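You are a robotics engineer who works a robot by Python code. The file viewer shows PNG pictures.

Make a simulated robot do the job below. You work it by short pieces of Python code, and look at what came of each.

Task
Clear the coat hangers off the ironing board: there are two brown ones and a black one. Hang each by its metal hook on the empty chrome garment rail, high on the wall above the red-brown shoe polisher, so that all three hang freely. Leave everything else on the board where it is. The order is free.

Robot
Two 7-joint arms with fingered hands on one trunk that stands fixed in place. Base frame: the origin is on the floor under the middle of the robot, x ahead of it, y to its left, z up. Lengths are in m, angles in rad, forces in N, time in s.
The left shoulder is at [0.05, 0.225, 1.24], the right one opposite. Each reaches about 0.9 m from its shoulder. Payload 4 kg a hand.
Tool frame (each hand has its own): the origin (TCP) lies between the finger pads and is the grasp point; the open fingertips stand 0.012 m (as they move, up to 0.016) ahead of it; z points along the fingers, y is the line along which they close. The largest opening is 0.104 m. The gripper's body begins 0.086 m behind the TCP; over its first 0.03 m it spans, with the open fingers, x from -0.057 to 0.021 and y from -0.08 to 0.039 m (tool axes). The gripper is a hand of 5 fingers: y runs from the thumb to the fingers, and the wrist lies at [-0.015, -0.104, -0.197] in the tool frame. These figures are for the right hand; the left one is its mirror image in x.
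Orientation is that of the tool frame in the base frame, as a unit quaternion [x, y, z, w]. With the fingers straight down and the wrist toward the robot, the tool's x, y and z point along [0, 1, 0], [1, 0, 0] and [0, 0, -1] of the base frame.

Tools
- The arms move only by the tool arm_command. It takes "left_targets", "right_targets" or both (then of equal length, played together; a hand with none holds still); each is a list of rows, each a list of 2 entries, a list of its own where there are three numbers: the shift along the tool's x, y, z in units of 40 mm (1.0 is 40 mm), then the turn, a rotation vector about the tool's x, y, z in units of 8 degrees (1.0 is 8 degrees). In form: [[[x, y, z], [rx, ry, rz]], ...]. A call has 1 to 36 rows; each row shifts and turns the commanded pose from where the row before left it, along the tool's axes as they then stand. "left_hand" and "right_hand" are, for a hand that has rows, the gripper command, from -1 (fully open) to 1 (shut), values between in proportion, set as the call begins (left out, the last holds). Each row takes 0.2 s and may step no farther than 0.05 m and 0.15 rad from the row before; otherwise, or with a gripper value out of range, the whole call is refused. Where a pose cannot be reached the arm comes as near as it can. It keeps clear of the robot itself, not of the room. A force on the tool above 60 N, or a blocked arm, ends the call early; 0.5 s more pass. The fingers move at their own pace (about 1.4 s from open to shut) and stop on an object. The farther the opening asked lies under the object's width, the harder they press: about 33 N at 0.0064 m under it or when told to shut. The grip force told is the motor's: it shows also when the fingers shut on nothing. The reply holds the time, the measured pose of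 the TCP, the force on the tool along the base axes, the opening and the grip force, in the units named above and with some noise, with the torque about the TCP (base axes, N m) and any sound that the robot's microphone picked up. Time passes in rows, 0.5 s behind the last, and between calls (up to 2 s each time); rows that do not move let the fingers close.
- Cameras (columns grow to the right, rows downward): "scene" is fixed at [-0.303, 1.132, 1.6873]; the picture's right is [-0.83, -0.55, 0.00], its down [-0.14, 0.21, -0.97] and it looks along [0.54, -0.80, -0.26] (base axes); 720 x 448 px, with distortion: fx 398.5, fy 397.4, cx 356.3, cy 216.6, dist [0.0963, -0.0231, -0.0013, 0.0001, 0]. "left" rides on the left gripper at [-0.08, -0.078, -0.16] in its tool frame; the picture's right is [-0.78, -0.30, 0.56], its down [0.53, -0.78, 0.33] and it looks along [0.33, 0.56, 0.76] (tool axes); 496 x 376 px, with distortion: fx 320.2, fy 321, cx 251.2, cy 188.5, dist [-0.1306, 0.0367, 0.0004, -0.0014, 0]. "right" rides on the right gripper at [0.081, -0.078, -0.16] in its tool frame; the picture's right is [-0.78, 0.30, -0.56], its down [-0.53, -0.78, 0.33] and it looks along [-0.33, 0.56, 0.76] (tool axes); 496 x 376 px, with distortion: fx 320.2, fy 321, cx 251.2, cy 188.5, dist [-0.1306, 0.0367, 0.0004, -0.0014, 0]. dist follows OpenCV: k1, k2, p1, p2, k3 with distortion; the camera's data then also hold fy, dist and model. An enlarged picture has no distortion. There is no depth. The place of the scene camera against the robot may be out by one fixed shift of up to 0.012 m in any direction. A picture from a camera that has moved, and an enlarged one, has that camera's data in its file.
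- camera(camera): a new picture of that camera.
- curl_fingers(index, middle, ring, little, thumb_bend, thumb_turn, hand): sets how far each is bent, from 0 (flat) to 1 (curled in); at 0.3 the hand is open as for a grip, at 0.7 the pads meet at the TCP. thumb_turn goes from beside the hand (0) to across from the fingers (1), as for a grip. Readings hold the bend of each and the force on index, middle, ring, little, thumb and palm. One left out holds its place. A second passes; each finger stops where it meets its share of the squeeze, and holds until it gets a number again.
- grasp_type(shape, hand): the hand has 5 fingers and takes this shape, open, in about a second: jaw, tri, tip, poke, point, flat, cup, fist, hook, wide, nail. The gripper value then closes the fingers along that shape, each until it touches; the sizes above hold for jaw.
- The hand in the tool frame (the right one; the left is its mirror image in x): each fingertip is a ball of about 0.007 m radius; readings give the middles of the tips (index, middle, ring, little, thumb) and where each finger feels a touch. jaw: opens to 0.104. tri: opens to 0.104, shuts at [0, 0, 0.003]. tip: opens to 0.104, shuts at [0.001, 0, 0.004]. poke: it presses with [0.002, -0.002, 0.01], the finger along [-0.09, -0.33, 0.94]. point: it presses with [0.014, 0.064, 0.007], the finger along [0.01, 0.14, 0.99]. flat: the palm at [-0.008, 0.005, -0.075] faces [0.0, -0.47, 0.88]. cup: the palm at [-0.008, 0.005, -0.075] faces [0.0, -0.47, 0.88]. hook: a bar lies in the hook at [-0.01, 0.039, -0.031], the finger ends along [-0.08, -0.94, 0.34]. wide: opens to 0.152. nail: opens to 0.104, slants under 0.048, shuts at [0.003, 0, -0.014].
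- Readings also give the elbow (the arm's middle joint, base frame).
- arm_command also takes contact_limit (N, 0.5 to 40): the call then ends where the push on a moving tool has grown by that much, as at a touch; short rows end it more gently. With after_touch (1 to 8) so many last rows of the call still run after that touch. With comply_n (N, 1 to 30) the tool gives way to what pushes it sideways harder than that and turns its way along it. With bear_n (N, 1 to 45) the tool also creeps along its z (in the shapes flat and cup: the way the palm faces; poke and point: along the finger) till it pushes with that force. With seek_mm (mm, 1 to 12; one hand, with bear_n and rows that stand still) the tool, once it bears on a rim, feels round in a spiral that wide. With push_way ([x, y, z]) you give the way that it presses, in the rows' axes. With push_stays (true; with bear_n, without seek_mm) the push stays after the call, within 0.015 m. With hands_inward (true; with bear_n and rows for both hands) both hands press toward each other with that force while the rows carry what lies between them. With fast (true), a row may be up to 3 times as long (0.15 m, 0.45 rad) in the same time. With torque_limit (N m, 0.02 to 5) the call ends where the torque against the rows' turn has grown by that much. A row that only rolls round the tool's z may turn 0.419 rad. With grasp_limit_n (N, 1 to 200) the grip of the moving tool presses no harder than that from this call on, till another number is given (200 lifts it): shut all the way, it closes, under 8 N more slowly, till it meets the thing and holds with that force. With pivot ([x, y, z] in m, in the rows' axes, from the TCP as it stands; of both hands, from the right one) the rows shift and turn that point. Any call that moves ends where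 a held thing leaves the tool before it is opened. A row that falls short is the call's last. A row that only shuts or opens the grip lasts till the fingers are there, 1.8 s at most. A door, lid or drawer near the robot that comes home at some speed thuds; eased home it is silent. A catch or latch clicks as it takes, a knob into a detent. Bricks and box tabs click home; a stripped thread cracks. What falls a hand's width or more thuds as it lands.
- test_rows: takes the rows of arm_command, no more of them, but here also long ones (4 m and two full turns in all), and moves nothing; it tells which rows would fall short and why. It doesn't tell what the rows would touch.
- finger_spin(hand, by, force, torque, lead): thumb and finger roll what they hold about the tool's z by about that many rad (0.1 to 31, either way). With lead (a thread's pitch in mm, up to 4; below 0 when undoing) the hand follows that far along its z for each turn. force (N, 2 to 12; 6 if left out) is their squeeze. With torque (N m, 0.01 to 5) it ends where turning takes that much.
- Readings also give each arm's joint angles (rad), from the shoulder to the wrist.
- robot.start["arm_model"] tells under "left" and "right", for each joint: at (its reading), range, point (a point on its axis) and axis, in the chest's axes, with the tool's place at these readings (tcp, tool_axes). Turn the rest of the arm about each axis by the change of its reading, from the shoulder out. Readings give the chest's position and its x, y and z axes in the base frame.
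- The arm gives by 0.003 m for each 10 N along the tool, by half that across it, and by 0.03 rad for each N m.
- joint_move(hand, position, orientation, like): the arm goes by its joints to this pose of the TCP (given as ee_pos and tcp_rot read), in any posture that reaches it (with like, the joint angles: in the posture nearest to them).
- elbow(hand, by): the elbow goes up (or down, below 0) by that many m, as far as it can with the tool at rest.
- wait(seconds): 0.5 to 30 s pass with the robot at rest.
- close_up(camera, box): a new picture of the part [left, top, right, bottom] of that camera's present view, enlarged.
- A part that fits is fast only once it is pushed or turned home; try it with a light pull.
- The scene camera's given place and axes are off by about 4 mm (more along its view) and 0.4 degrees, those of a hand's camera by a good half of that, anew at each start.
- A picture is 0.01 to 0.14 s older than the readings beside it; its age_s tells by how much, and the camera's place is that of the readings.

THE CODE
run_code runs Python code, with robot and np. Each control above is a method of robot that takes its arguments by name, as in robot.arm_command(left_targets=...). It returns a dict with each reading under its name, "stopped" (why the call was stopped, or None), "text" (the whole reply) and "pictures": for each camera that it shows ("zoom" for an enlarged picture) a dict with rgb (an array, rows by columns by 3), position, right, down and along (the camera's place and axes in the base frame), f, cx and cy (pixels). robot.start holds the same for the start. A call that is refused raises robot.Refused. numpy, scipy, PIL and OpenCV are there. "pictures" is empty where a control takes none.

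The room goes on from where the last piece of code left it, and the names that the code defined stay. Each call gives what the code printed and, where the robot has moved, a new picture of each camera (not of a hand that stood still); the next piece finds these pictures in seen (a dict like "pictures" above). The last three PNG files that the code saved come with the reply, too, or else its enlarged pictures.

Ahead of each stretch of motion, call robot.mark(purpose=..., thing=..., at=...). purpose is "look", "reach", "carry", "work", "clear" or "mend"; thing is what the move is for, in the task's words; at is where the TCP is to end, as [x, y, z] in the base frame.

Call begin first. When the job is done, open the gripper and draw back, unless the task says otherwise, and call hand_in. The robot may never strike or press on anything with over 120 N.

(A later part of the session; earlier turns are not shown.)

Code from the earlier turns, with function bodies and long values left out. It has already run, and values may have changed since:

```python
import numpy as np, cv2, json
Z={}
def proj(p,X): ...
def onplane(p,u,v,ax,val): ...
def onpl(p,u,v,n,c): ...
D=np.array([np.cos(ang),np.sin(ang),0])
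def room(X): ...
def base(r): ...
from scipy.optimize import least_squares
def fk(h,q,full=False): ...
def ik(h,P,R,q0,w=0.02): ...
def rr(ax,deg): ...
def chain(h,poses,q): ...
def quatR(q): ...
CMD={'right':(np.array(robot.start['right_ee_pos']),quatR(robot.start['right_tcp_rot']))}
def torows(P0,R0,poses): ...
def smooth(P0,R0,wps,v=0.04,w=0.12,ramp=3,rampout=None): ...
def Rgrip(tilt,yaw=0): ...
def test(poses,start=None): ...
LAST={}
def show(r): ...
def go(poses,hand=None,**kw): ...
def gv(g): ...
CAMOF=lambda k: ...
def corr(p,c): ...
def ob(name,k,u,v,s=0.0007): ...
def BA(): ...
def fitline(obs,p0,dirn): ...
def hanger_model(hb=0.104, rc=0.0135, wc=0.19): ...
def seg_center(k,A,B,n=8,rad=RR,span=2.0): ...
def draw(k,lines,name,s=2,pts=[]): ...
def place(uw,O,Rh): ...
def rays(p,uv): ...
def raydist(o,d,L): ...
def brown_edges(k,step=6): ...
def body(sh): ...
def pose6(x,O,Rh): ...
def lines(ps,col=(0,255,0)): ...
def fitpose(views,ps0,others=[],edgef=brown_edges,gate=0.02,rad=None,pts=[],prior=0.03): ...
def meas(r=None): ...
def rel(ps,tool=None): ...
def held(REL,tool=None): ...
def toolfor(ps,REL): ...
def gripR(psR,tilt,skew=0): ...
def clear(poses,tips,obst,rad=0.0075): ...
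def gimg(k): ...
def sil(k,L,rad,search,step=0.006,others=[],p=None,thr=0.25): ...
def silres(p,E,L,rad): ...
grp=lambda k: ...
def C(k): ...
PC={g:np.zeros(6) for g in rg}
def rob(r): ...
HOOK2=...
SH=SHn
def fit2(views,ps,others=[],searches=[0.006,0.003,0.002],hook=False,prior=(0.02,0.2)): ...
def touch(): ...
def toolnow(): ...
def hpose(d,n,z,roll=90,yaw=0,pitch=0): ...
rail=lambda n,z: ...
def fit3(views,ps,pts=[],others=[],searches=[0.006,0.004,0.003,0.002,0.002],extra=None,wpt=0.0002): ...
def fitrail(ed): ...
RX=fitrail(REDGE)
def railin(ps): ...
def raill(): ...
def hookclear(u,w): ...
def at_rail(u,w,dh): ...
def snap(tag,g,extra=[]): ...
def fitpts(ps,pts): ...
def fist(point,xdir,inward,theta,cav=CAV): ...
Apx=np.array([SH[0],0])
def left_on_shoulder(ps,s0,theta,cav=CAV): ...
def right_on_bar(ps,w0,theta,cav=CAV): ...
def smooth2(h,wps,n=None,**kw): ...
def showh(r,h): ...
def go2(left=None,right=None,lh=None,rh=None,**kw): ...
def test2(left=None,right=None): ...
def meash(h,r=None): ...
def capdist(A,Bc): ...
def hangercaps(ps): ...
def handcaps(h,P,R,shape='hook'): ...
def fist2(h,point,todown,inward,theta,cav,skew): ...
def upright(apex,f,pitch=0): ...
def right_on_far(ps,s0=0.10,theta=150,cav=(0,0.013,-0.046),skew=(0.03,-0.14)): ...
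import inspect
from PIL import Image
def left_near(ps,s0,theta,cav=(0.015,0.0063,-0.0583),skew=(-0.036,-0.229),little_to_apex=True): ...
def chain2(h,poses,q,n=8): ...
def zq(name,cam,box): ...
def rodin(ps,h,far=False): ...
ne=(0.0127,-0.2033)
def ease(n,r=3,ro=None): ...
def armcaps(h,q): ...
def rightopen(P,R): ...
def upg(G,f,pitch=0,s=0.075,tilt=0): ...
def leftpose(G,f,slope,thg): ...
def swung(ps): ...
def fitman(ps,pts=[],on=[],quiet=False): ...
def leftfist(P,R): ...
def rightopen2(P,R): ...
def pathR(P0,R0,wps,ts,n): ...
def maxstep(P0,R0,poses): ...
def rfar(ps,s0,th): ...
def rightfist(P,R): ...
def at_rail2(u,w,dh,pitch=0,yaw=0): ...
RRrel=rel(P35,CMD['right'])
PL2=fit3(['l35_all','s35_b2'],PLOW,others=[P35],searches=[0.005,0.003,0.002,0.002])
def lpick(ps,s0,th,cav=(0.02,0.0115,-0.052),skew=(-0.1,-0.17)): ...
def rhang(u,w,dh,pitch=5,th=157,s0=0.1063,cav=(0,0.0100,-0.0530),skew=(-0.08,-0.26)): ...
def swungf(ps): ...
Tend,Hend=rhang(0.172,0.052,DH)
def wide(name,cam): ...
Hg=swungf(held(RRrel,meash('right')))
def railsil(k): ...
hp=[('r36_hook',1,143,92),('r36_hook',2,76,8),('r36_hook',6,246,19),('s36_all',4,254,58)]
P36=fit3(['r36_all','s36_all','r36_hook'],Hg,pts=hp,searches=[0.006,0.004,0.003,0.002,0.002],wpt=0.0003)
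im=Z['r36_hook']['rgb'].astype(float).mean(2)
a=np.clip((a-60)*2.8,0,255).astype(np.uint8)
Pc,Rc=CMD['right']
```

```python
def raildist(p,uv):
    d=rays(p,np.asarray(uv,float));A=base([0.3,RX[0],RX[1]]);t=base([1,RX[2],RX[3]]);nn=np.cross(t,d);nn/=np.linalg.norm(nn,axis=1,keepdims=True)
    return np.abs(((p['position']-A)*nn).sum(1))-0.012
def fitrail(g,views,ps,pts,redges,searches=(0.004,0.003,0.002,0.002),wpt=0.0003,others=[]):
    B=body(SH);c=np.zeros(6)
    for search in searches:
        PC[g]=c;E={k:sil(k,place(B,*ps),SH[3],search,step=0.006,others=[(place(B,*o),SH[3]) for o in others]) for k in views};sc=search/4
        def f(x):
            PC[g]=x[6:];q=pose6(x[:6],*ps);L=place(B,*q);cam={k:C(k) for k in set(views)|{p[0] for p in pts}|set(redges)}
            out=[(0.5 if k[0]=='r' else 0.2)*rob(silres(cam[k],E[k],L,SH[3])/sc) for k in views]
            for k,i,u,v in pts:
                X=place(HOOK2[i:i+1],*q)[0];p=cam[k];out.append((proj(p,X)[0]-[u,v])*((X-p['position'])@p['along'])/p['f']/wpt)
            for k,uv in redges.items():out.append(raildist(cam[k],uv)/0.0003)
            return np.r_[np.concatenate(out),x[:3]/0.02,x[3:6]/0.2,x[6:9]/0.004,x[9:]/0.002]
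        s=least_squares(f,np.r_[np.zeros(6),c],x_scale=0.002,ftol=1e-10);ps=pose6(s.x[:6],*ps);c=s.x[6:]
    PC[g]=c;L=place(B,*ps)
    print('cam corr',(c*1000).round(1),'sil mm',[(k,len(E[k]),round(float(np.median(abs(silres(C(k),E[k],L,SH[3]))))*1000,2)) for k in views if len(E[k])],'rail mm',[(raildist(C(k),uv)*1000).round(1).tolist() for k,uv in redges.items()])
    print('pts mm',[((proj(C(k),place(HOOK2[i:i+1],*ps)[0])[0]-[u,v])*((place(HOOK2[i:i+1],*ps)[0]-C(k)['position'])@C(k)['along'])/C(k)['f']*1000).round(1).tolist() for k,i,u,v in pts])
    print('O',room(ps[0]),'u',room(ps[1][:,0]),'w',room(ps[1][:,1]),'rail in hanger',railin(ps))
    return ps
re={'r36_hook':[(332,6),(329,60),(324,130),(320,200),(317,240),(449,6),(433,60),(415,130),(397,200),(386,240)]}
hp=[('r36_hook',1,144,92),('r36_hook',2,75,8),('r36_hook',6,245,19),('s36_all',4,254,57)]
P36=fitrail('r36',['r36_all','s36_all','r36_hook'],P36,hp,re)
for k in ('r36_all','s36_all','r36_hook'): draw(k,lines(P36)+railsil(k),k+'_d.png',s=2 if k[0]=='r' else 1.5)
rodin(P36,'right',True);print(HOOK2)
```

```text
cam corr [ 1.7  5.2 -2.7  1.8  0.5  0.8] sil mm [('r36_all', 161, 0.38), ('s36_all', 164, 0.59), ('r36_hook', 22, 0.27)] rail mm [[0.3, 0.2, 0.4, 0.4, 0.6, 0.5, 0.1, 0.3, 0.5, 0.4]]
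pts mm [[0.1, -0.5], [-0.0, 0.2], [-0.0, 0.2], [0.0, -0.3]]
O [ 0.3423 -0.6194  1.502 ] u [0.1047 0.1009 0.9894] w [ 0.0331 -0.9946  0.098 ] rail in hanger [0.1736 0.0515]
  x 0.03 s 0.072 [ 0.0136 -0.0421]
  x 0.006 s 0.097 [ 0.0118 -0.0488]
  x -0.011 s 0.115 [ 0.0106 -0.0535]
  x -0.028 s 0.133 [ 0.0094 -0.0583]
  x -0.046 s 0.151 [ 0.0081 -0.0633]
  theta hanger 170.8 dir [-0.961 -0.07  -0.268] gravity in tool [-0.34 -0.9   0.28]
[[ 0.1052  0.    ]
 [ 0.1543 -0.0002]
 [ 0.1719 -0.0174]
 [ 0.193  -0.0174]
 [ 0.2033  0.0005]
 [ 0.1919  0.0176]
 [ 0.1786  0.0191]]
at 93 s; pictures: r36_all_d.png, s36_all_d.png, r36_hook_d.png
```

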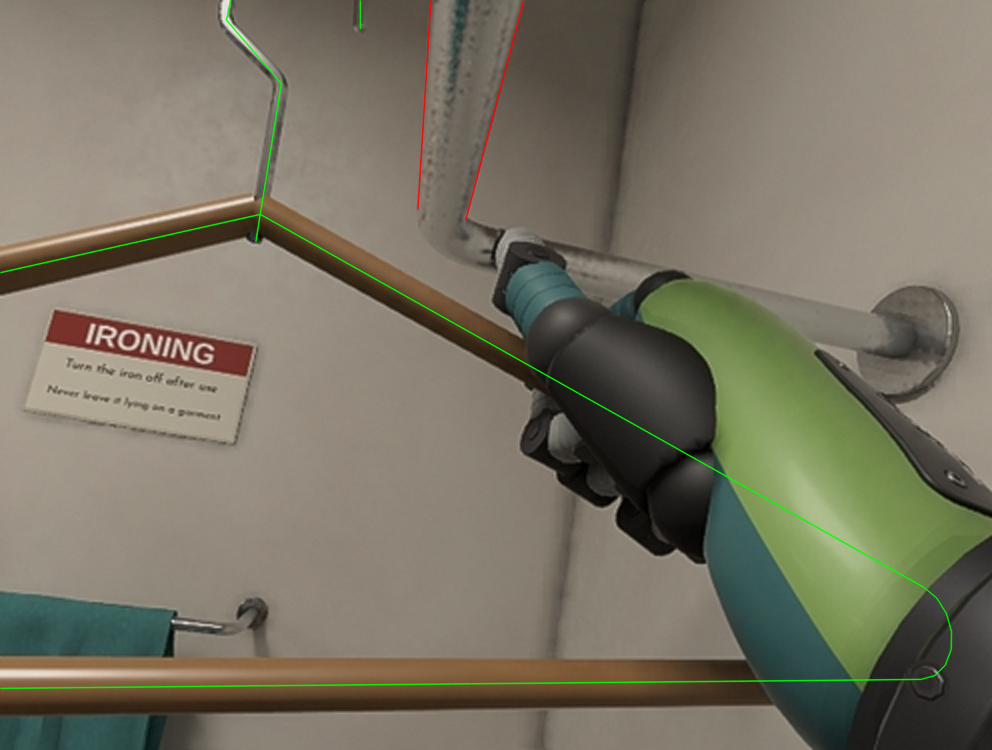

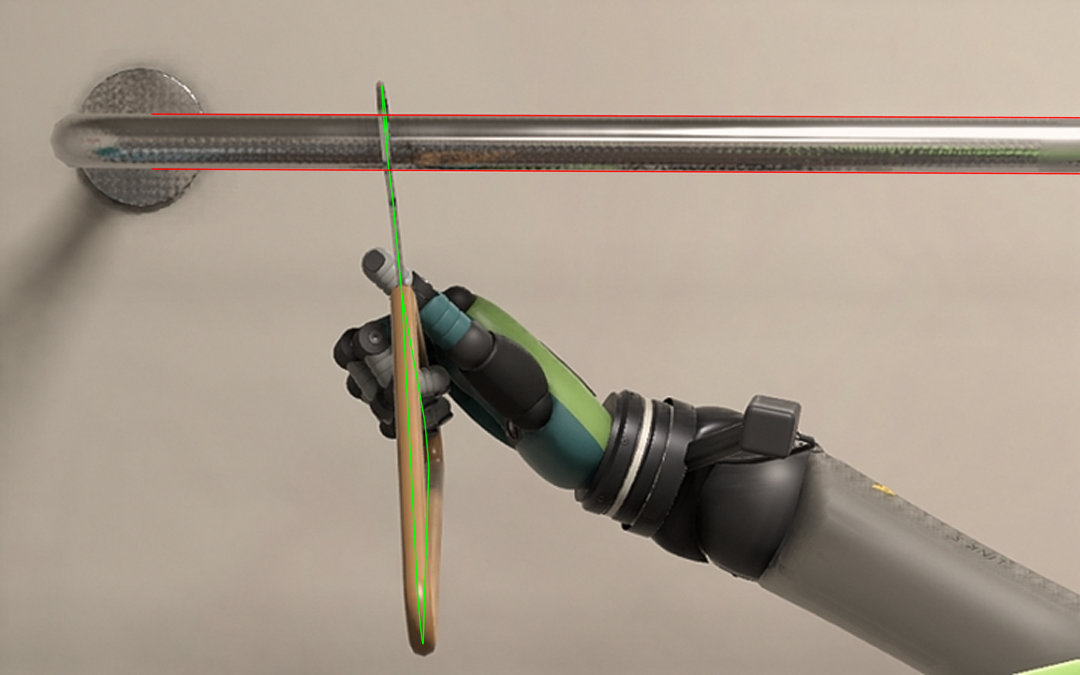

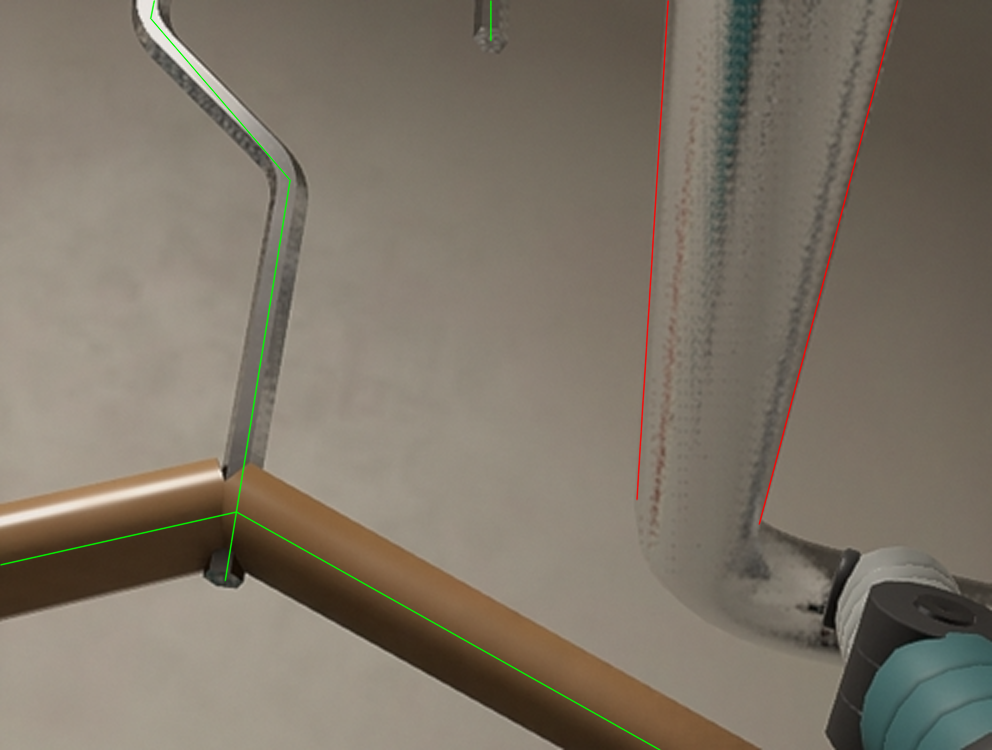

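```python
def railmove(ps,uws):
    """tool poses that bring the rail from where it is in the hanger to the listed (u,w), shifting only across the rail"""
    P0,R0=CMD['right'];r0=railin(ps);out=[]
    for uw in uws:
        dv=ps[1][:,:2]@(r0-np.array(uw));dv-=D*(dv@D);out.append((P0+dv,R0))
    return out
for uw in [(0.166,0.043),(0.158,0.034),(0.155,0.027),(0.1565,0.0195)]:print(uw,hookclear(*uw))
wps=railmove(P36,[(0.163,0.041),(0.155,0.029),(0.1565,0.0195)])
Rp=smooth2('right',wps,v=0.009,ramp=2,rampout=3);print(len(Rp))
robot.mark(purpose='carry',thing='brown hanger 1: hook onto the garment rail',at=Rp[-1][0].tolist())
r=go2(right=Rp)
zq('r37_all','right',[0,0,496,376]);zq('s37_all','scene',[330,98,442,168]);zq('r37_hook','right',[60,0,260,150])
Hg=(P36[0]+wps[-1][0]-Tend[0],P36[1])
for k in ('s37_all','r37_hook'): draw(k,lines(Hg)+railsil(k),k+'_d.png',s=2 if k[0]=='r' else 1.5)
```

```text
(0.166, 0.043) [30.8 30.8 46.7 42.5 22.3 13.1]
(0.158, 0.034) [20.4 20.4 39.3 42.3 23.7 11.4]
(0.155, 0.027) [13.2 13.2 33.6 41.1 24.1 10.9]
(0.1565, 0.0195) [ 5.9  5.9 26.  36.  21.5  8.1]
7
left t 94.5 stopped None tcp(room) [ 0.7586 -0.2752  0.9656] F [-0.5  0.5  0.1] tq [-0.   -0.02  0.02] gap 0.0399 grip 0.0 lag [ 1.   1.7 -0.6] 0.4
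  q [1.604, 0.047, -2.131, 0.726, -1.977, 1.07, -1.36] elbow [0.3978, 0.2253, 1.2408] bend [0.59, 0.53, 0.58, 0.68, 0.76, 0.13] ff [0.0, 0.0, 0.0, 0.1, 0.0, 0.0]
  tips [[-0.0085, 0.0323, -0.0158], [0.0103, 0.0368, -0.0099], [0.028, 0.0311, -0.015], [0.0458, 0.0215, -0.0296], [-0.0502, 0.0484, -0.0421]]
   []
right t 94.5 stopped None tcp(room) [ 0.395  -0.717   1.5755] F [-0.7  0.  -1.3] tq [-0.03 -0.06 -0.01] gap 0.0484 grip 1.5 lag [ 1.7 -1.9 -1.1] 0.5
  q [2.215, 0.716, -2.136, 0.337, 0.41, 1.054, 2.238] elbow [0.278, -0.4435, 1.3958] bend [0.99, 0.98, 1.0, 0.96, 0.79, 0.15] ff [1.0, 1.2, 0.0, 1.3, 0.0, 0.0]
  tips [[0.0069, -0.0012, -0.0563], [-0.0103, -0.0021, -0.0529], [-0.0269, -0.0075, -0.0644], [-0.043, -0.0097, -0.0629], [0.0389, 0.0514, -0.0396]]
   ['right_touch: [[0.007, 0.006, -0.0507], [-0.0096, 0.0041, -0.0545], -, [-0.0475, 0.0111, -0.0658], -]']
at 95 s; pictures: scene, right, r37_hook.png, s37_all_d.png, r37_hook_d.png
```

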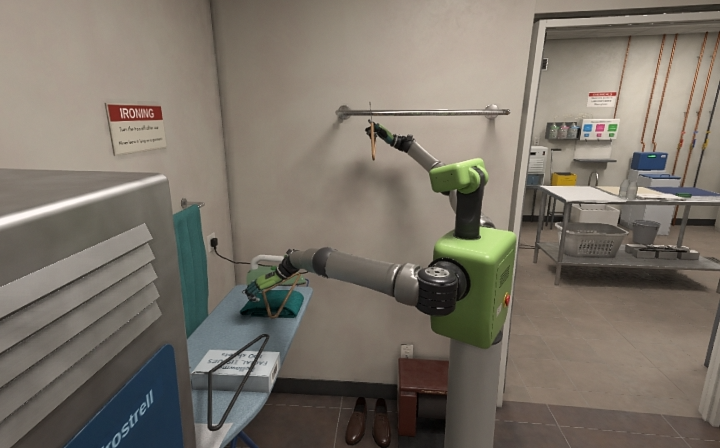

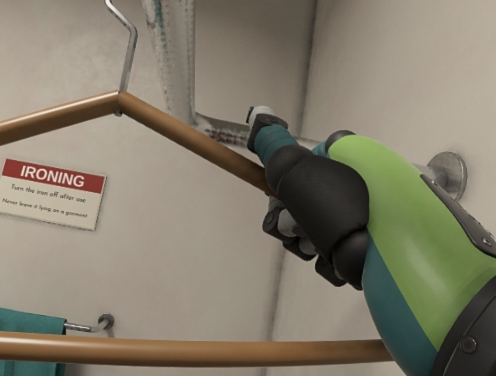

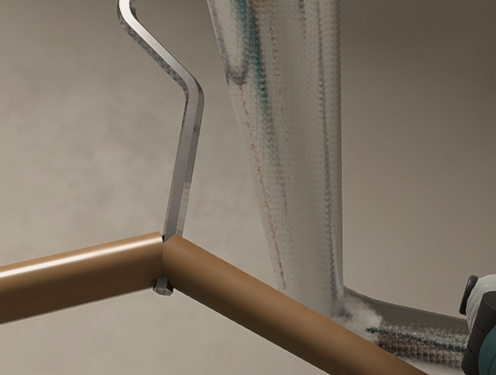

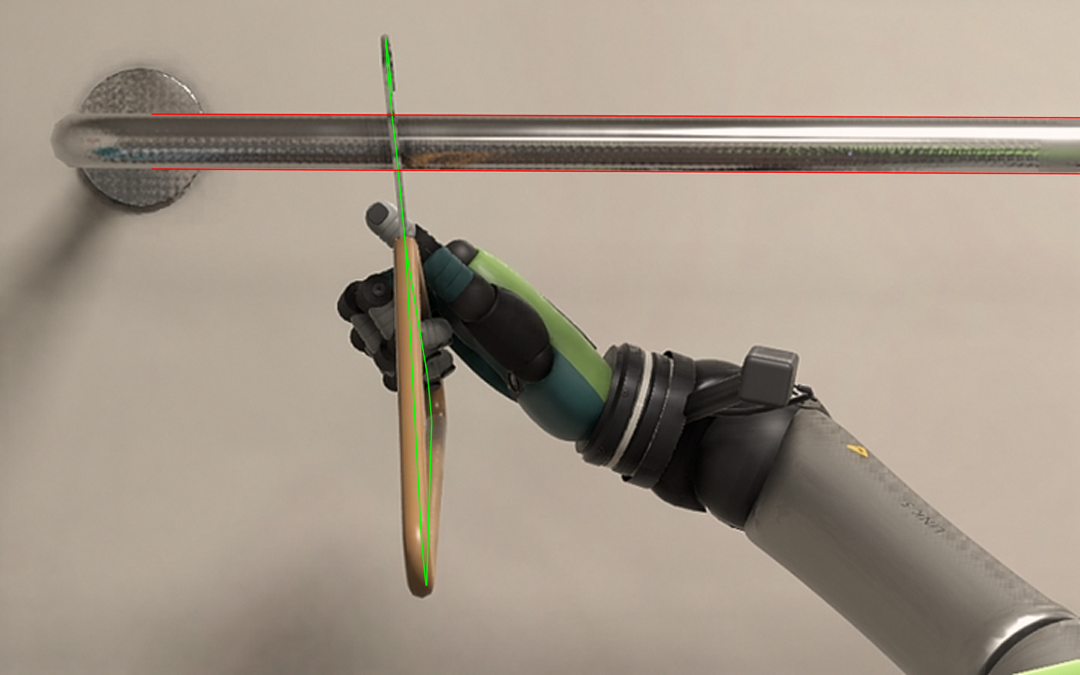

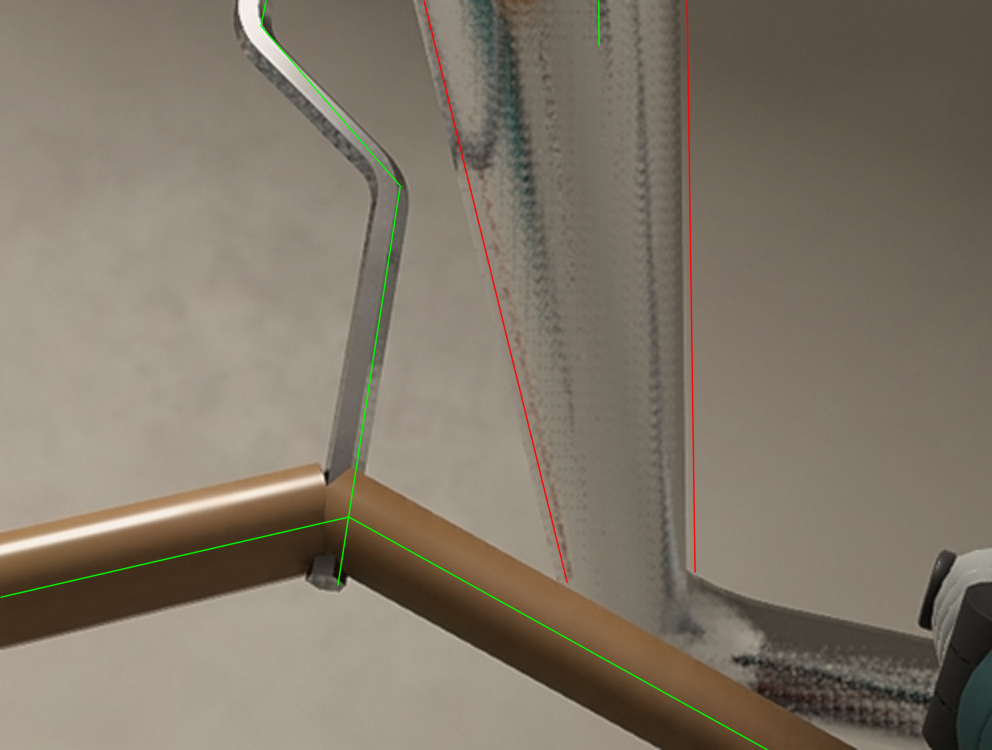

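```python
PC['r37']=PC['r36']
P37=Hg
path=[(0.1590,0.0168),(0.1625,0.0133),(0.1665,0.0093),(0.1705,0.0056),(0.1745,0.0026),(0.179,0.0006),(0.184,0),(0.187,0)]
for uw in path:print(uw,hookclear(*uw).min(),hookclear(*uw)[[1,5]])
print(railin(P37))
Rp=railmove(P37,path)
test2(None,Rp)
robot.mark(purpose='carry',thing='brown hanger 1: hook onto the garment rail',at=Rp[-1][0].tolist())
r=go2(right=Rp,contact_limit=5)
zq('r38_all','right',[0,0,496,376]);zq('s38_all','scene',[330,98,442,168]);zq('r38_hook','right',[20,0,220,150])
```

```text
(0.159, 0.0168) 3.7 [3.7 5.7]
(0.1625, 0.0133) 1.8 [1.8 3.1]
(0.1665, 0.0093) 1.3 [1.3 1.5]
(0.1705, 0.0056) 1.5 [1.5 1.7]
(0.1745, 0.0026) 2.1 [2.1 3. ]
(0.179, 0.0006) 3.8 [3.8 4.3]
(0.184, 0) 2.3 [6.9 4.4]
(0.187, 0) -0.2 [9.  4.1]
[0.1565 0.0195]
['right hand would fall short: row 5 (row 5: the arm is stretched; short by 0.006 m and 0.0 rad; no clear posture reaches the last pose from here; it does with the tool turned by [0.035, -0.122, -0.227] rad about the base axes)']
left t 96.3 stopped None tcp(room) [ 0.7588 -0.2752  0.9655] F [ 0.5 -0.4 -0.2] tq [-0.02  0.01 -0.04] gap 0.0399 grip 0.0 lag [ 1.2  1.7 -0.7] 0.4
  q [1.604, 0.047, -2.131, 0.726, -1.977, 1.07, -1.36] elbow [0.3978, 0.2253, 1.2408] bend [0.59, 0.53, 0.58, 0.68, 0.76, 0.13] ff [0.0, 0.0, 0.0, 0.1, 0.1, 0.0]
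  tips [[-0.0085, 0.0323, -0.0158], [0.0103, 0.0368, -0.0099], [0.028, 0.0311, -0.015], [0.0458, 0.0215, -0.0296], [-0.0502, 0.0484, -0.0421]]
   []
right t 96.3 stopped None tcp(room) [ 0.394  -0.7335  1.5579] F [-1.  -0.  -1.6] tq [-0.08 -0.01 -0.03] gap 0.0484 grip 1.4 lag [0.6 4.  9.5] 0.2
  q [2.114, 0.642, -2.107, 0.112, 0.429, 1.168, 2.257] elbow [0.304, -0.4216, 1.3823] bend [0.99, 0.97, 1.0, 0.96, 0.79, 0.15] ff [1.2, 1.0, 0.0, 1.3, 0.1, 0.0]
  tips [[0.0069, -0.0012, -0.0563], [-0.0103, -0.0021, -0.0529], [-0.0269, -0.0075, -0.0644], [-0.043, -0.0097, -0.0629], [0.0389, 0.0514, -0.0396]]
   ['right_touch: [[0.0076, 0.0064, -0.0507], [-0.0099, 0.0036, -0.055], -, [-0.0472, 0.012, -0.0663], -]']
at 97 s; pictures: scene, right, r38_all.png, s38_all.png, r38_hook.png
```

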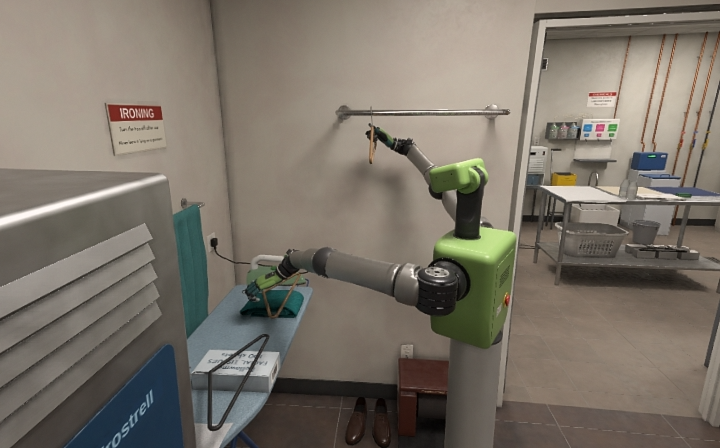

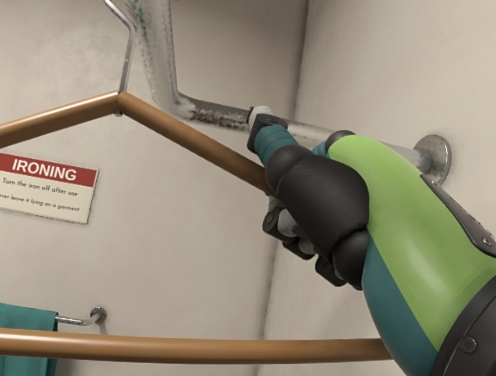

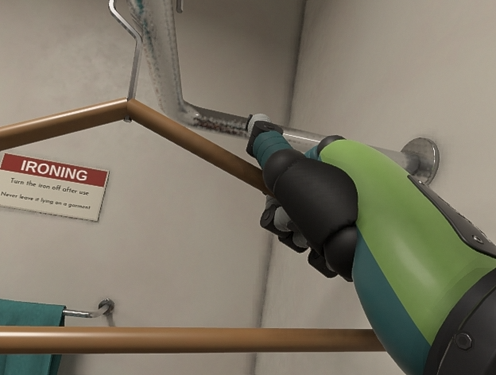

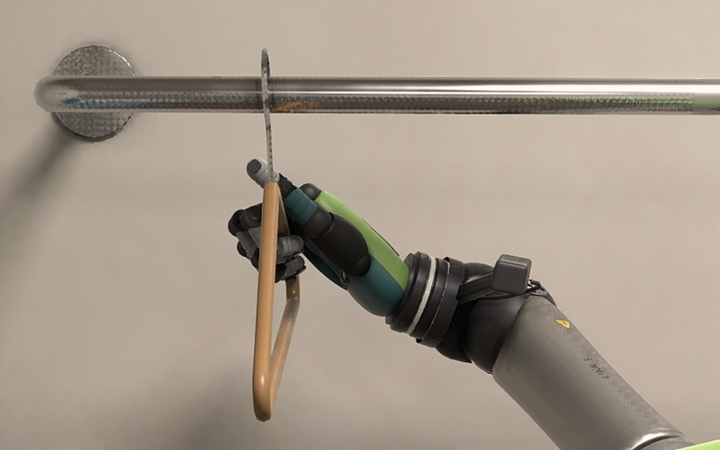

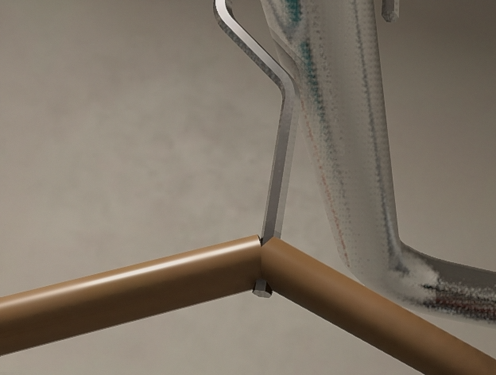

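```python
print([l for l in LAST['r']['text'].split('\n') if not l.startswith(('left','right_f','right_j','chest'))])
PC['r38']=PC['r36']
Pm,Rm=meash('right')
Hg=(P37[0]+Pm-np.array([base([0.395,-0.717,1.5755])])[0],P37[1])
Pa=fitman(Hg,[('r38_hook',HOOK2[1],289,92),('r38_hook',HOOK2[2],222,8),('r38_hook',HOOK2[6],390,15),('r38_hook',Apx,266,262),('s38_all',HOOK2[4],266,52),('s38_all',ne,262,412)],[('r38_all','far',230,160),('r38_all','near',10,134),('r38_all','bar',10,341),('r38_all','bar',350,339),('s38_all','far',292,292)])
im=Z['r38_hook']['rgb'].astype(float).mean(2)
for y in (6,50,150,200,235):
    row=im[y-2:y+3].mean(0);g=np.abs(np.convolve(row,[1,1,0,-1,-1],'same'))
    print(y,[(x,round(g[x])) for x in range(250,420) if g[x]>5 and g[x]>=g[x-2:x+3].max()])
for k in ('r38_hook','s38_all'): draw(k,lines(Pa)+railsil(k),k+'_d.png',s=2 if k[0]=='r' else 1.5)
print(railin(Pa))
```

```text
['time: 96.3', 'right_ee_pos: [0.6986, -0.453, 1.5579]', 'right_tcp_rot: [0.401, 0.692, 0.593, 0.092]', 'right_grasp_force: 1.4', 'right_shape: fingers', 'right_bend: [0.99, 0.97, 1.0, 0.96, 0.79, 0.15]', 'right_touch: [[0.0076, 0.0064, -0.0507], [-0.0099, 0.0036, -0.055], -, [-0.0472, 0.012, -0.0663], -]', 'right_elbow: [0.304, -0.4216, 1.3823]', 'right hand out of reach, approached as far as the arm can: row 6 (row 6: the arm is stretched; short by 0.006 m and 0.0 rad)', "right joints allow a turn about the tool's z of: [0.0, 0.0]"]
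[-0.  -0.5 -0.5 -0.2 -0.3 -0.4  0.1 -0.5 -0.1  0.9  0.4 -2.3 -0.6 -1.4  0.6 -0.9  0.2] [ 0.3481 -0.6687  1.5029] [0.0498 0.1088 0.9928] [-0.0006 -0.994   0.109 ]
6 [(262, 62), (270, 37), (275, 31), (281, 20), (288, 48), (301, 65), (314, 10), (318, 11), (324, 7), (338, 7), (343, 9), (353, 30), (357, 33), (371, 35), (374, 34), (382, 63), (394, 76), (399, 52)]
50 [(252, 103), (262, 73), (268, 19), (278, 30), (285, 37), (291, 10), (301, 49), (306, 26), (311, 67), (322, 13), (327, 5), (331, 7), (336, 6), (359, 35), (363, 39), (369, 14), (375, 38), (379, 51)]
150 [(274, 66), (286, 59), (293, 22), (309, 12), (314, 12), (319, 10), (326, 22), (336, 18), (345, 10), (374, 38), (377, 26), (389, 76)]
200 [(268, 72), (278, 75), (286, 39), (323, 19), (328, 12), (338, 14), (344, 11), (376, 6), (381, 39), (384, 28), (389, 13), (395, 79)]
235 [(262, 108), (273, 60), (280, 95), (302, 7), (333, 21), (338, 28), (342, 20), (352, 10), (357, 9), (360, 5), (369, 5), (386, 43), (390, 67), (394, 46), (398, 89)]
[0.1768 0.0036]
at 97 s; pictures: r38_hook_d.png, s38_all_d.png
```

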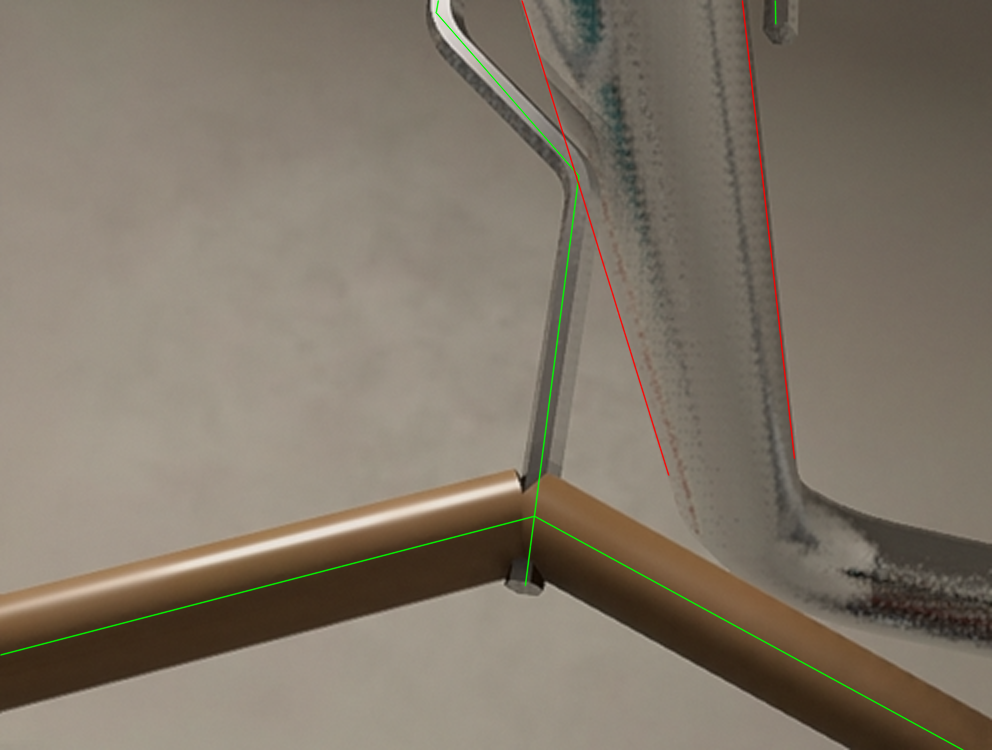

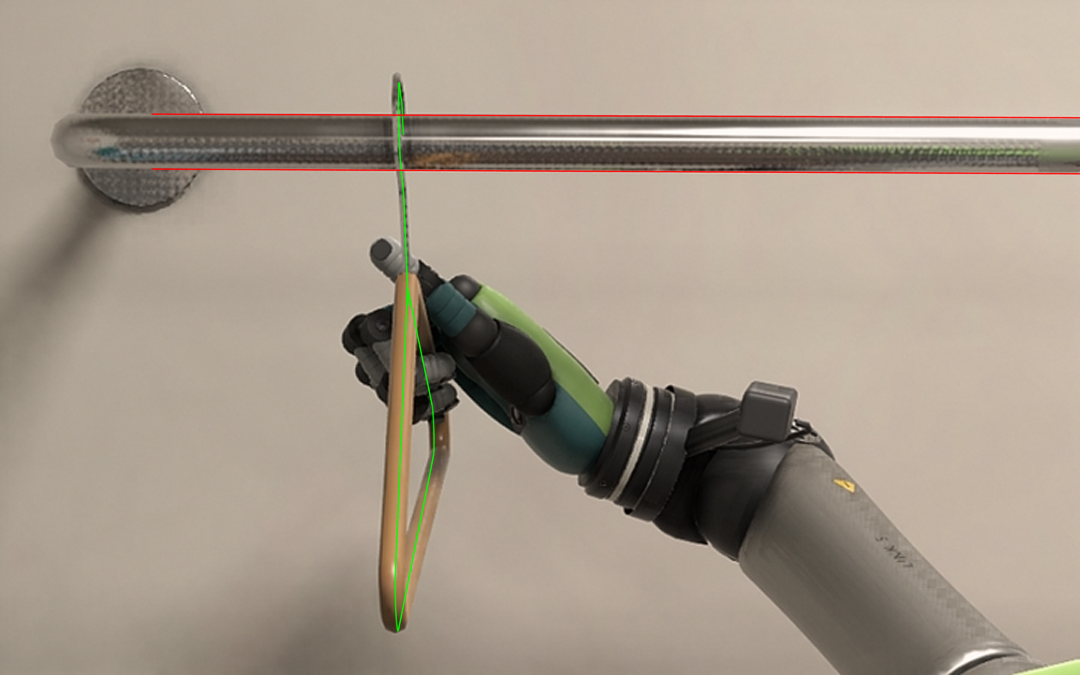

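```python
import re as _re,json
def cmdpose(h):
    """commanded TCP, from the dry test's fingertips"""
    t=robot.test_rows(**{h+'_targets':[[[0,0,0],[0,0,0]]]})['text']
    ft=np.array(json.loads([l for l in t.split('\n') if l.startswith(h+' fingertips')][0].split(': ',1)[1]))
    R=CMD[h][1];return (ft-np.array(LAST['r'][h+'_fingertips'])@R.T).mean(0),t.split('\n')[0]
Pc,t=cmdpose('right');print(t,room(Pc),'rows',[room(p[0]).round(4).tolist() for p in Rp[3:]],'meas',room(meash('right')[0]))
```

```text
every row is in reach [ 0.3947 -0.7326  1.5572] rows [[0.3933, -0.7303, 1.5641], [0.3933, -0.7337, 1.5605], [0.3933, -0.7361, 1.5562], [0.3933, -0.7372, 1.5513], [0.3933, -0.7375, 1.5484]] meas [ 0.394  -0.7335  1.5579]
at 97 s; pictures: scene
```

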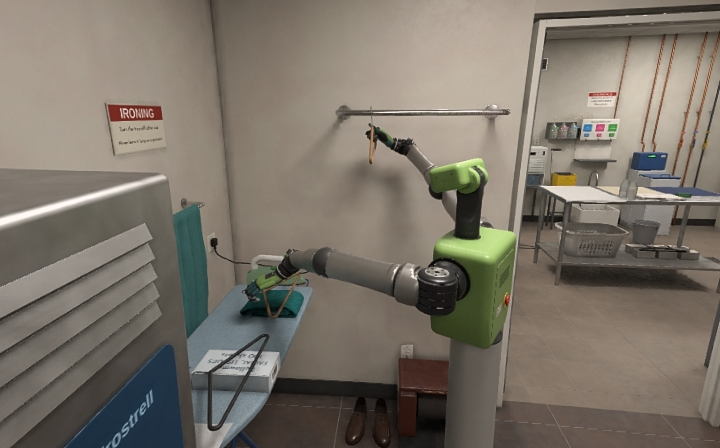

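```python
_go2=go2
def ok2(left=None,right=None):
    a={}
    if left is not None:a['left_targets']=torows(*CMD['left'],left)
    if right is not None:a['right_targets']=torows(*CMD['right'],right)
    t=[l for l in robot.test_rows(**a)['text'].split('\n') if 'fingertips' not in l]
    if t!=['every row is in reach']: raise Exception(t)
def go2(left=None,right=None,lh=None,rh=None,**kw):
    ok2(left,right);r=_go2(left,right,lh,rh,**kw)
    if 'out of reach' in r['text']:
        print('OUT OF REACH',[l for l in r['text'].split('\n') if 'out of reach' in l])
        for h,p in (('left',left),('right',right)):
            if p is not None:CMD[h]=meash(h)
    return r
CMD['right']=(0.5*(Pc+meash('right')[0]),CMD['right'][1])
P38=Pa;r0=railin(P38)
Xr=P38[0]+P38[1][:,:2]@r0
def seat(ps,uws,pitches):
    P0,R0=CMD['right'];r0=railin(ps);X=ps[0]+ps[1][:,:2]@r0;out=[]
    for uw,dp in zip(uws,pitches):
        dv=ps[1][:,:2]@(r0-np.array(uw));dv-=D*(dv@D);Rr=rr(D,dp)
        out.append((X+Rr@(P0+dv-X),Rr@R0))
    return out
print(room(rr(D,5)@P38[1][:,0]))
Rp=seat(P38,[(0.1785,0.002),(0.1815,0.0007),(0.1845,0.0002),(0.187,0),(0.188,0)],[0.7,2,3.4,4.5,5])
print([room(p[0]).round(4).tolist() for p in Rp])
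robot.mark(purpose='carry',thing='brown hanger 1: seat the hook on the garment rail',at=Rp[-1][0].tolist())
r=go2(right=Rp,contact_limit=5)
zq('r39_all','right',[0,0,496,376]);zq('s39_all','scene',[330,98,442,168]);zq('r39_hook','right',[20,0,220,150])
```

```text
[0.0498 0.0219 0.9985]
[[0.3943, -0.7333, 1.5551], [0.3943, -0.732, 1.5504], [0.3943, -0.7295, 1.5455], [0.3943, -0.7272, 1.5416], [0.3943, -0.726, 1.5399]]
left t 98.0 stopped None tcp(room) [ 0.7588 -0.2752  0.9655] F [0.2 0.4 0.4] tq [0.   0.01 0.  ] gap 0.0399 grip 0.0 lag [ 1.2  1.7 -0.7] 0.4
  q [1.604, 0.047, -2.131, 0.726, -1.977, 1.07, -1.36] elbow [0.3978, 0.2253, 1.2408] bend [0.59, 0.53, 0.58, 0.68, 0.76, 0.13] ff [0.1, 0.0, 0.1, 0.0, 0.1, 0.1]
  tips [[-0.0085, 0.0323, -0.0158], [0.0103, 0.0368, -0.0099], [0.028, 0.0311, -0.015], [0.0458, 0.0215, -0.0296], [-0.0502, 0.0484, -0.0421]]
   []
right t 98.0 stopped None tcp(room) [ 0.3951 -0.7255  1.5389] F [-1.7 -0.1 -0.5] tq [-0.04 -0.03  0.03] gap 0.0482 grip 1.4 lag [ 0.7  0.6 -1. ] 0.4
  q [2.215, 0.838, -2.11, 0.562, 0.422, 0.925, 2.208] elbow [0.2551, -0.4716, 1.3793] bend [0.99, 0.97, 1.0, 0.96, 0.79, 0.15] ff [0.7, 1.0, 0.0, 1.0, 0.0, 0.0]
  tips [[0.0069, -0.0012, -0.0563], [-0.0103, -0.0021, -0.0529], [-0.0269, -0.0075, -0.0644], [-0.043, -0.0097, -0.0629], [0.0389, 0.0514, -0.0396]]
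   ['right_touch: [[0.0074, 0.0057, -0.0513], [-0.0097, 0.0043, -0.0549], -, [-0.0472, 0.011, -0.0678], -]']
at 98 s; pictures: scene, right, r39_all.png, s39_all.png, r39_hook.png
```

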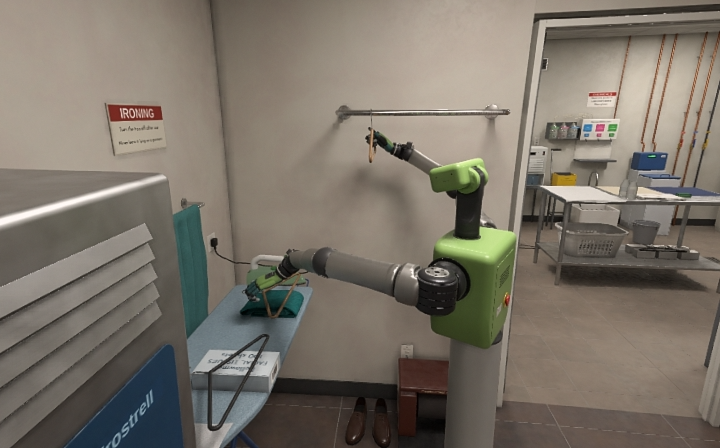

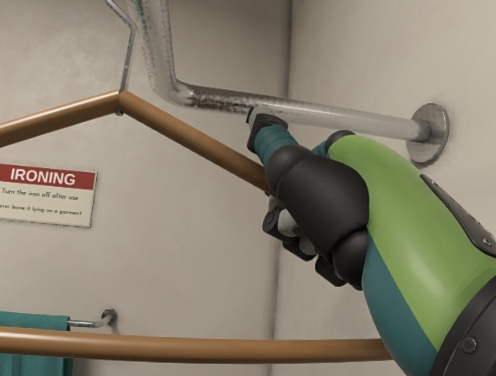

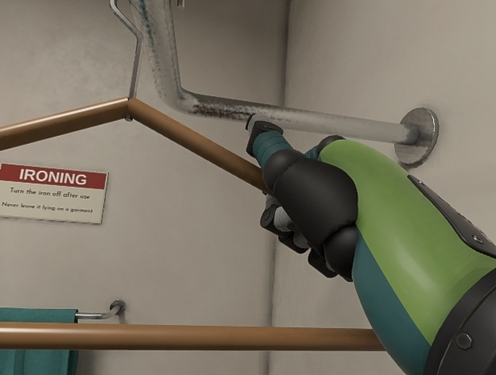

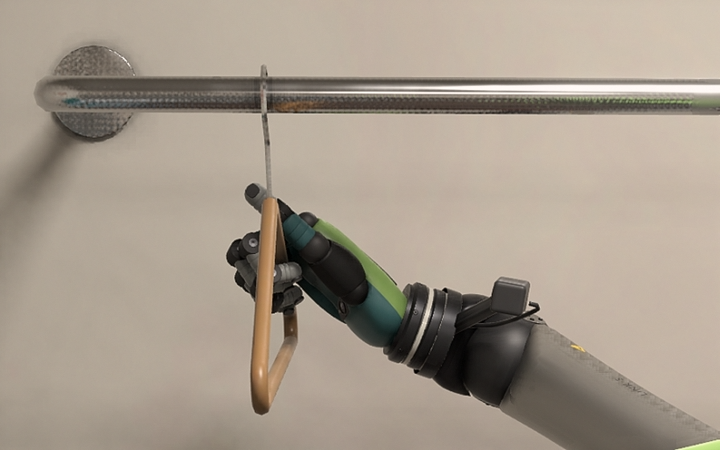

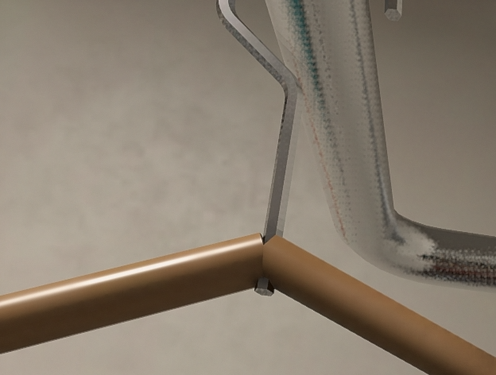

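```python
zq('l39_all','left',[0,0,496,376]);zq('s39_b2','scene',[225,260,325,325])
PL2b=fit3(['l39_all','s39_b2'],PL2,searches=[0.005,0.003,0.002,0.002])
PL2c=fit3(['l39_all'],PL2b,searches=[0.003,0.002,0.002])
draw('l39_all',lines(PL2c),'a.png',s=2);draw('s39_b2',lines(PL2b),'b.png',s=1.5)
```

```text
med mm [('l39_all', 122, 0.19), ('s39_b2', 289, 0.2)] pts mm []
O [ 0.6841 -0.3927  0.939 ] u [ 1.     -0.0042 -0.003 ] w [-0.0042 -1.      0.001 ]
med mm [('l39_all', 122, 0.1)] pts mm []
O [ 0.6841 -0.3936  0.9388] u [ 1.     -0.0027  0.0017] w [-0.0027 -1.     -0.0054]
at 98 s; pictures: s39_b2.png, a.png, b.png
```

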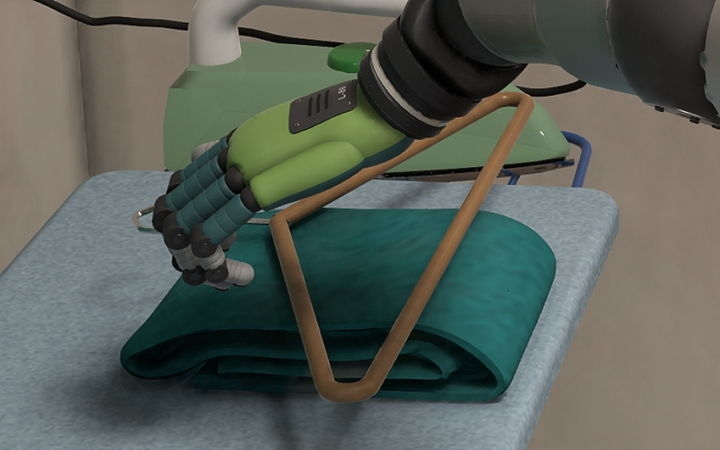

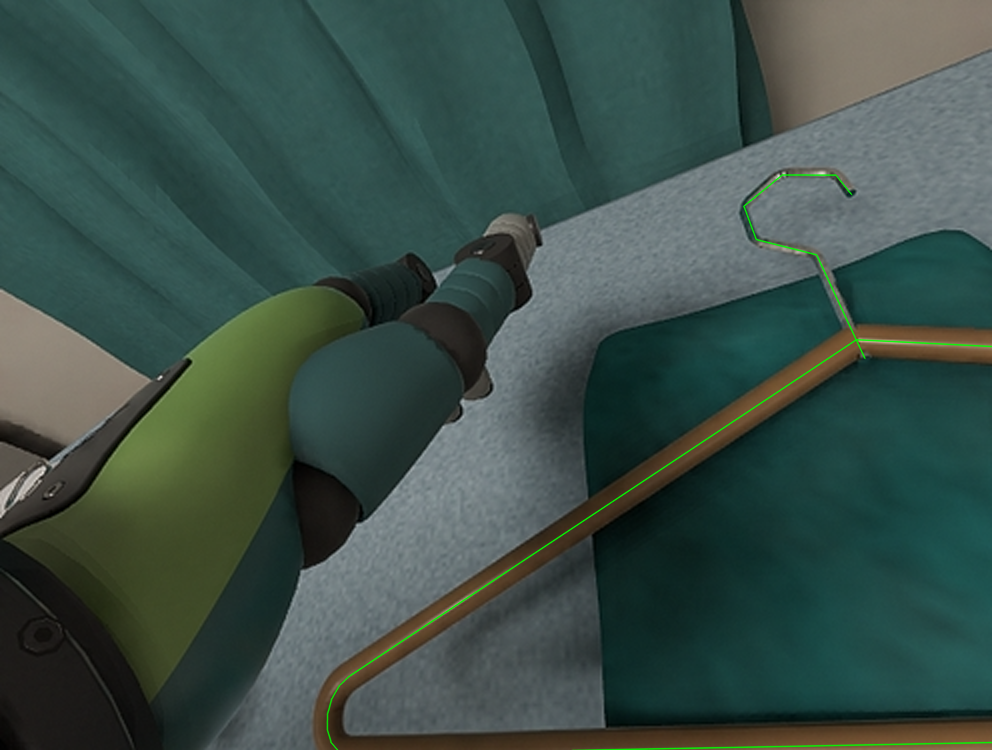

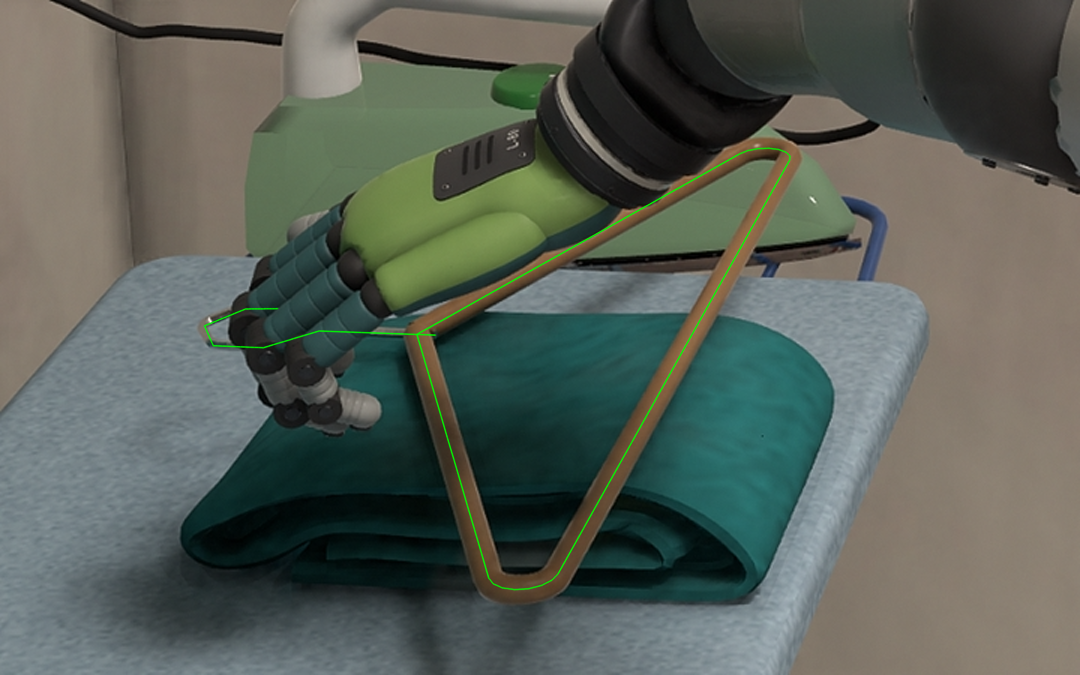

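```python
def onz(k,u,v,z):
    p=C(k);d=rays(p,np.array([[u,v]],float))[0];return room(p['position']+d*(z-p['position'][2])/d[2])
for z in (0.918,0.925,0.932):
    print(z,[onz('l39_all',u,v,z).round(3).tolist() for u,v in ((293,210),(298,290),(302,355))],[onz('s39_b2',u,v,z).round(3).tolist() for u,v in ((230,332),(290,329),(420,329))])
OPEN=[(-0.008,0.033,-0.016),(0.010,0.037,-0.010),(0.028,0.031,-0.015),(0.046,0.0215,-0.030)]
for s0,th,sk in ((0.158,188,(-0.15,-0.18)),(0.162,192,(-0.12,-0.2)),(0.162,195,(-0.15,-0.2))):
    T=lpick(PL2b,s0,th,cav=(0.02,0.012,-0.053),skew=sk);P,R=T
    f=lambda x:room(P+R@np.array(x)).round(3).tolist()
    print(s0,th,'index open',f(OPEN[0]),'middle',f(OPEN[1]),'index half',f((-0.007,0.012,-0.03)),'DIP shut',f((-0.006,0.002,-0.035)),'shut',f((-0.006,0,-0.055)),'thumb',f((-0.05,0.048,-0.042)),f((-0.04,0.025,-0.055)))
    print('   ',capdist(hangercaps(PL2b),handcaps('left',P,R)),capdist(hangercaps(PL2b)[1:],leftfist(P,R)),ik('left',P,R,np.array(LAST['r']['left_joint angles']))[:2])
```

```text
0.918 [[0.806, -0.292, 0.918], [0.738, -0.29, 0.918], [0.696, -0.288, 0.918]] [[0.795, -0.29, 0.918], [0.761, -0.297, 0.918], [0.685, -0.303, 0.918]]
0.925 [[0.801, -0.294, 0.925], [0.735, -0.292, 0.925], [0.695, -0.291, 0.925]] [[0.79, -0.277, 0.925], [0.756, -0.284, 0.925], [0.681, -0.29, 0.925]]
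0.932 [[0.797, -0.296, 0.932], [0.733, -0.294, 0.932], [0.695, -0.293, 0.932]] [[0.785, -0.264, 0.932], [0.752, -0.271, 0.932], [0.678, -0.277, 0.932]]
0.158 188 index open [0.766, -0.274, 0.91] middle [0.766, -0.257, 0.902] index half [0.743, -0.278, 0.92] DIP shut [0.732, -0.279, 0.924] shut [0.727, -0.277, 0.943] thumb [0.786, -0.308, 0.944] [0.759, -0.303, 0.952]
    (1, 0, 18) (18, 7, 5) (array([ 1.4452,  0.0418, -2.0307,  0.7125, -2.1712,  1.0673, -1.2744]), np.float64(5.239186434046195e-06))
0.162 192 index open [0.767, -0.27, 0.912] middle [0.767, -0.252, 0.904] index half [0.744, -0.273, 0.921] DIP shut [0.733, -0.275, 0.924] shut [0.726, -0.273, 0.943] thumb [0.785, -0.303, 0.947] [0.758, -0.298, 0.953]
    (1, 0, 18) (16, 7, 5) (array([ 1.4455,  0.0406, -2.0656,  0.7458, -2.2427,  1.0955, -1.173 ]), np.float64(7.671902126339544e-06))
0.162 195 index open [0.767, -0.27, 0.913] middle [0.769, -0.252, 0.906] index half [0.744, -0.273, 0.921] DIP shut [0.733, -0.274, 0.923] shut [0.725, -0.273, 0.942] thumb [0.783, -0.304, 0.948] [0.756, -0.3, 0.953]
    (1, 0, 18) (13, 7, 5) (array([ 1.4458,  0.041 , -2.092 ,  0.7684, -2.294 ,  1.0981, -1.1505]), np.float64(9.589332477555416e-06))
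at 98 s; pictures: none, as the robot has not moved
```

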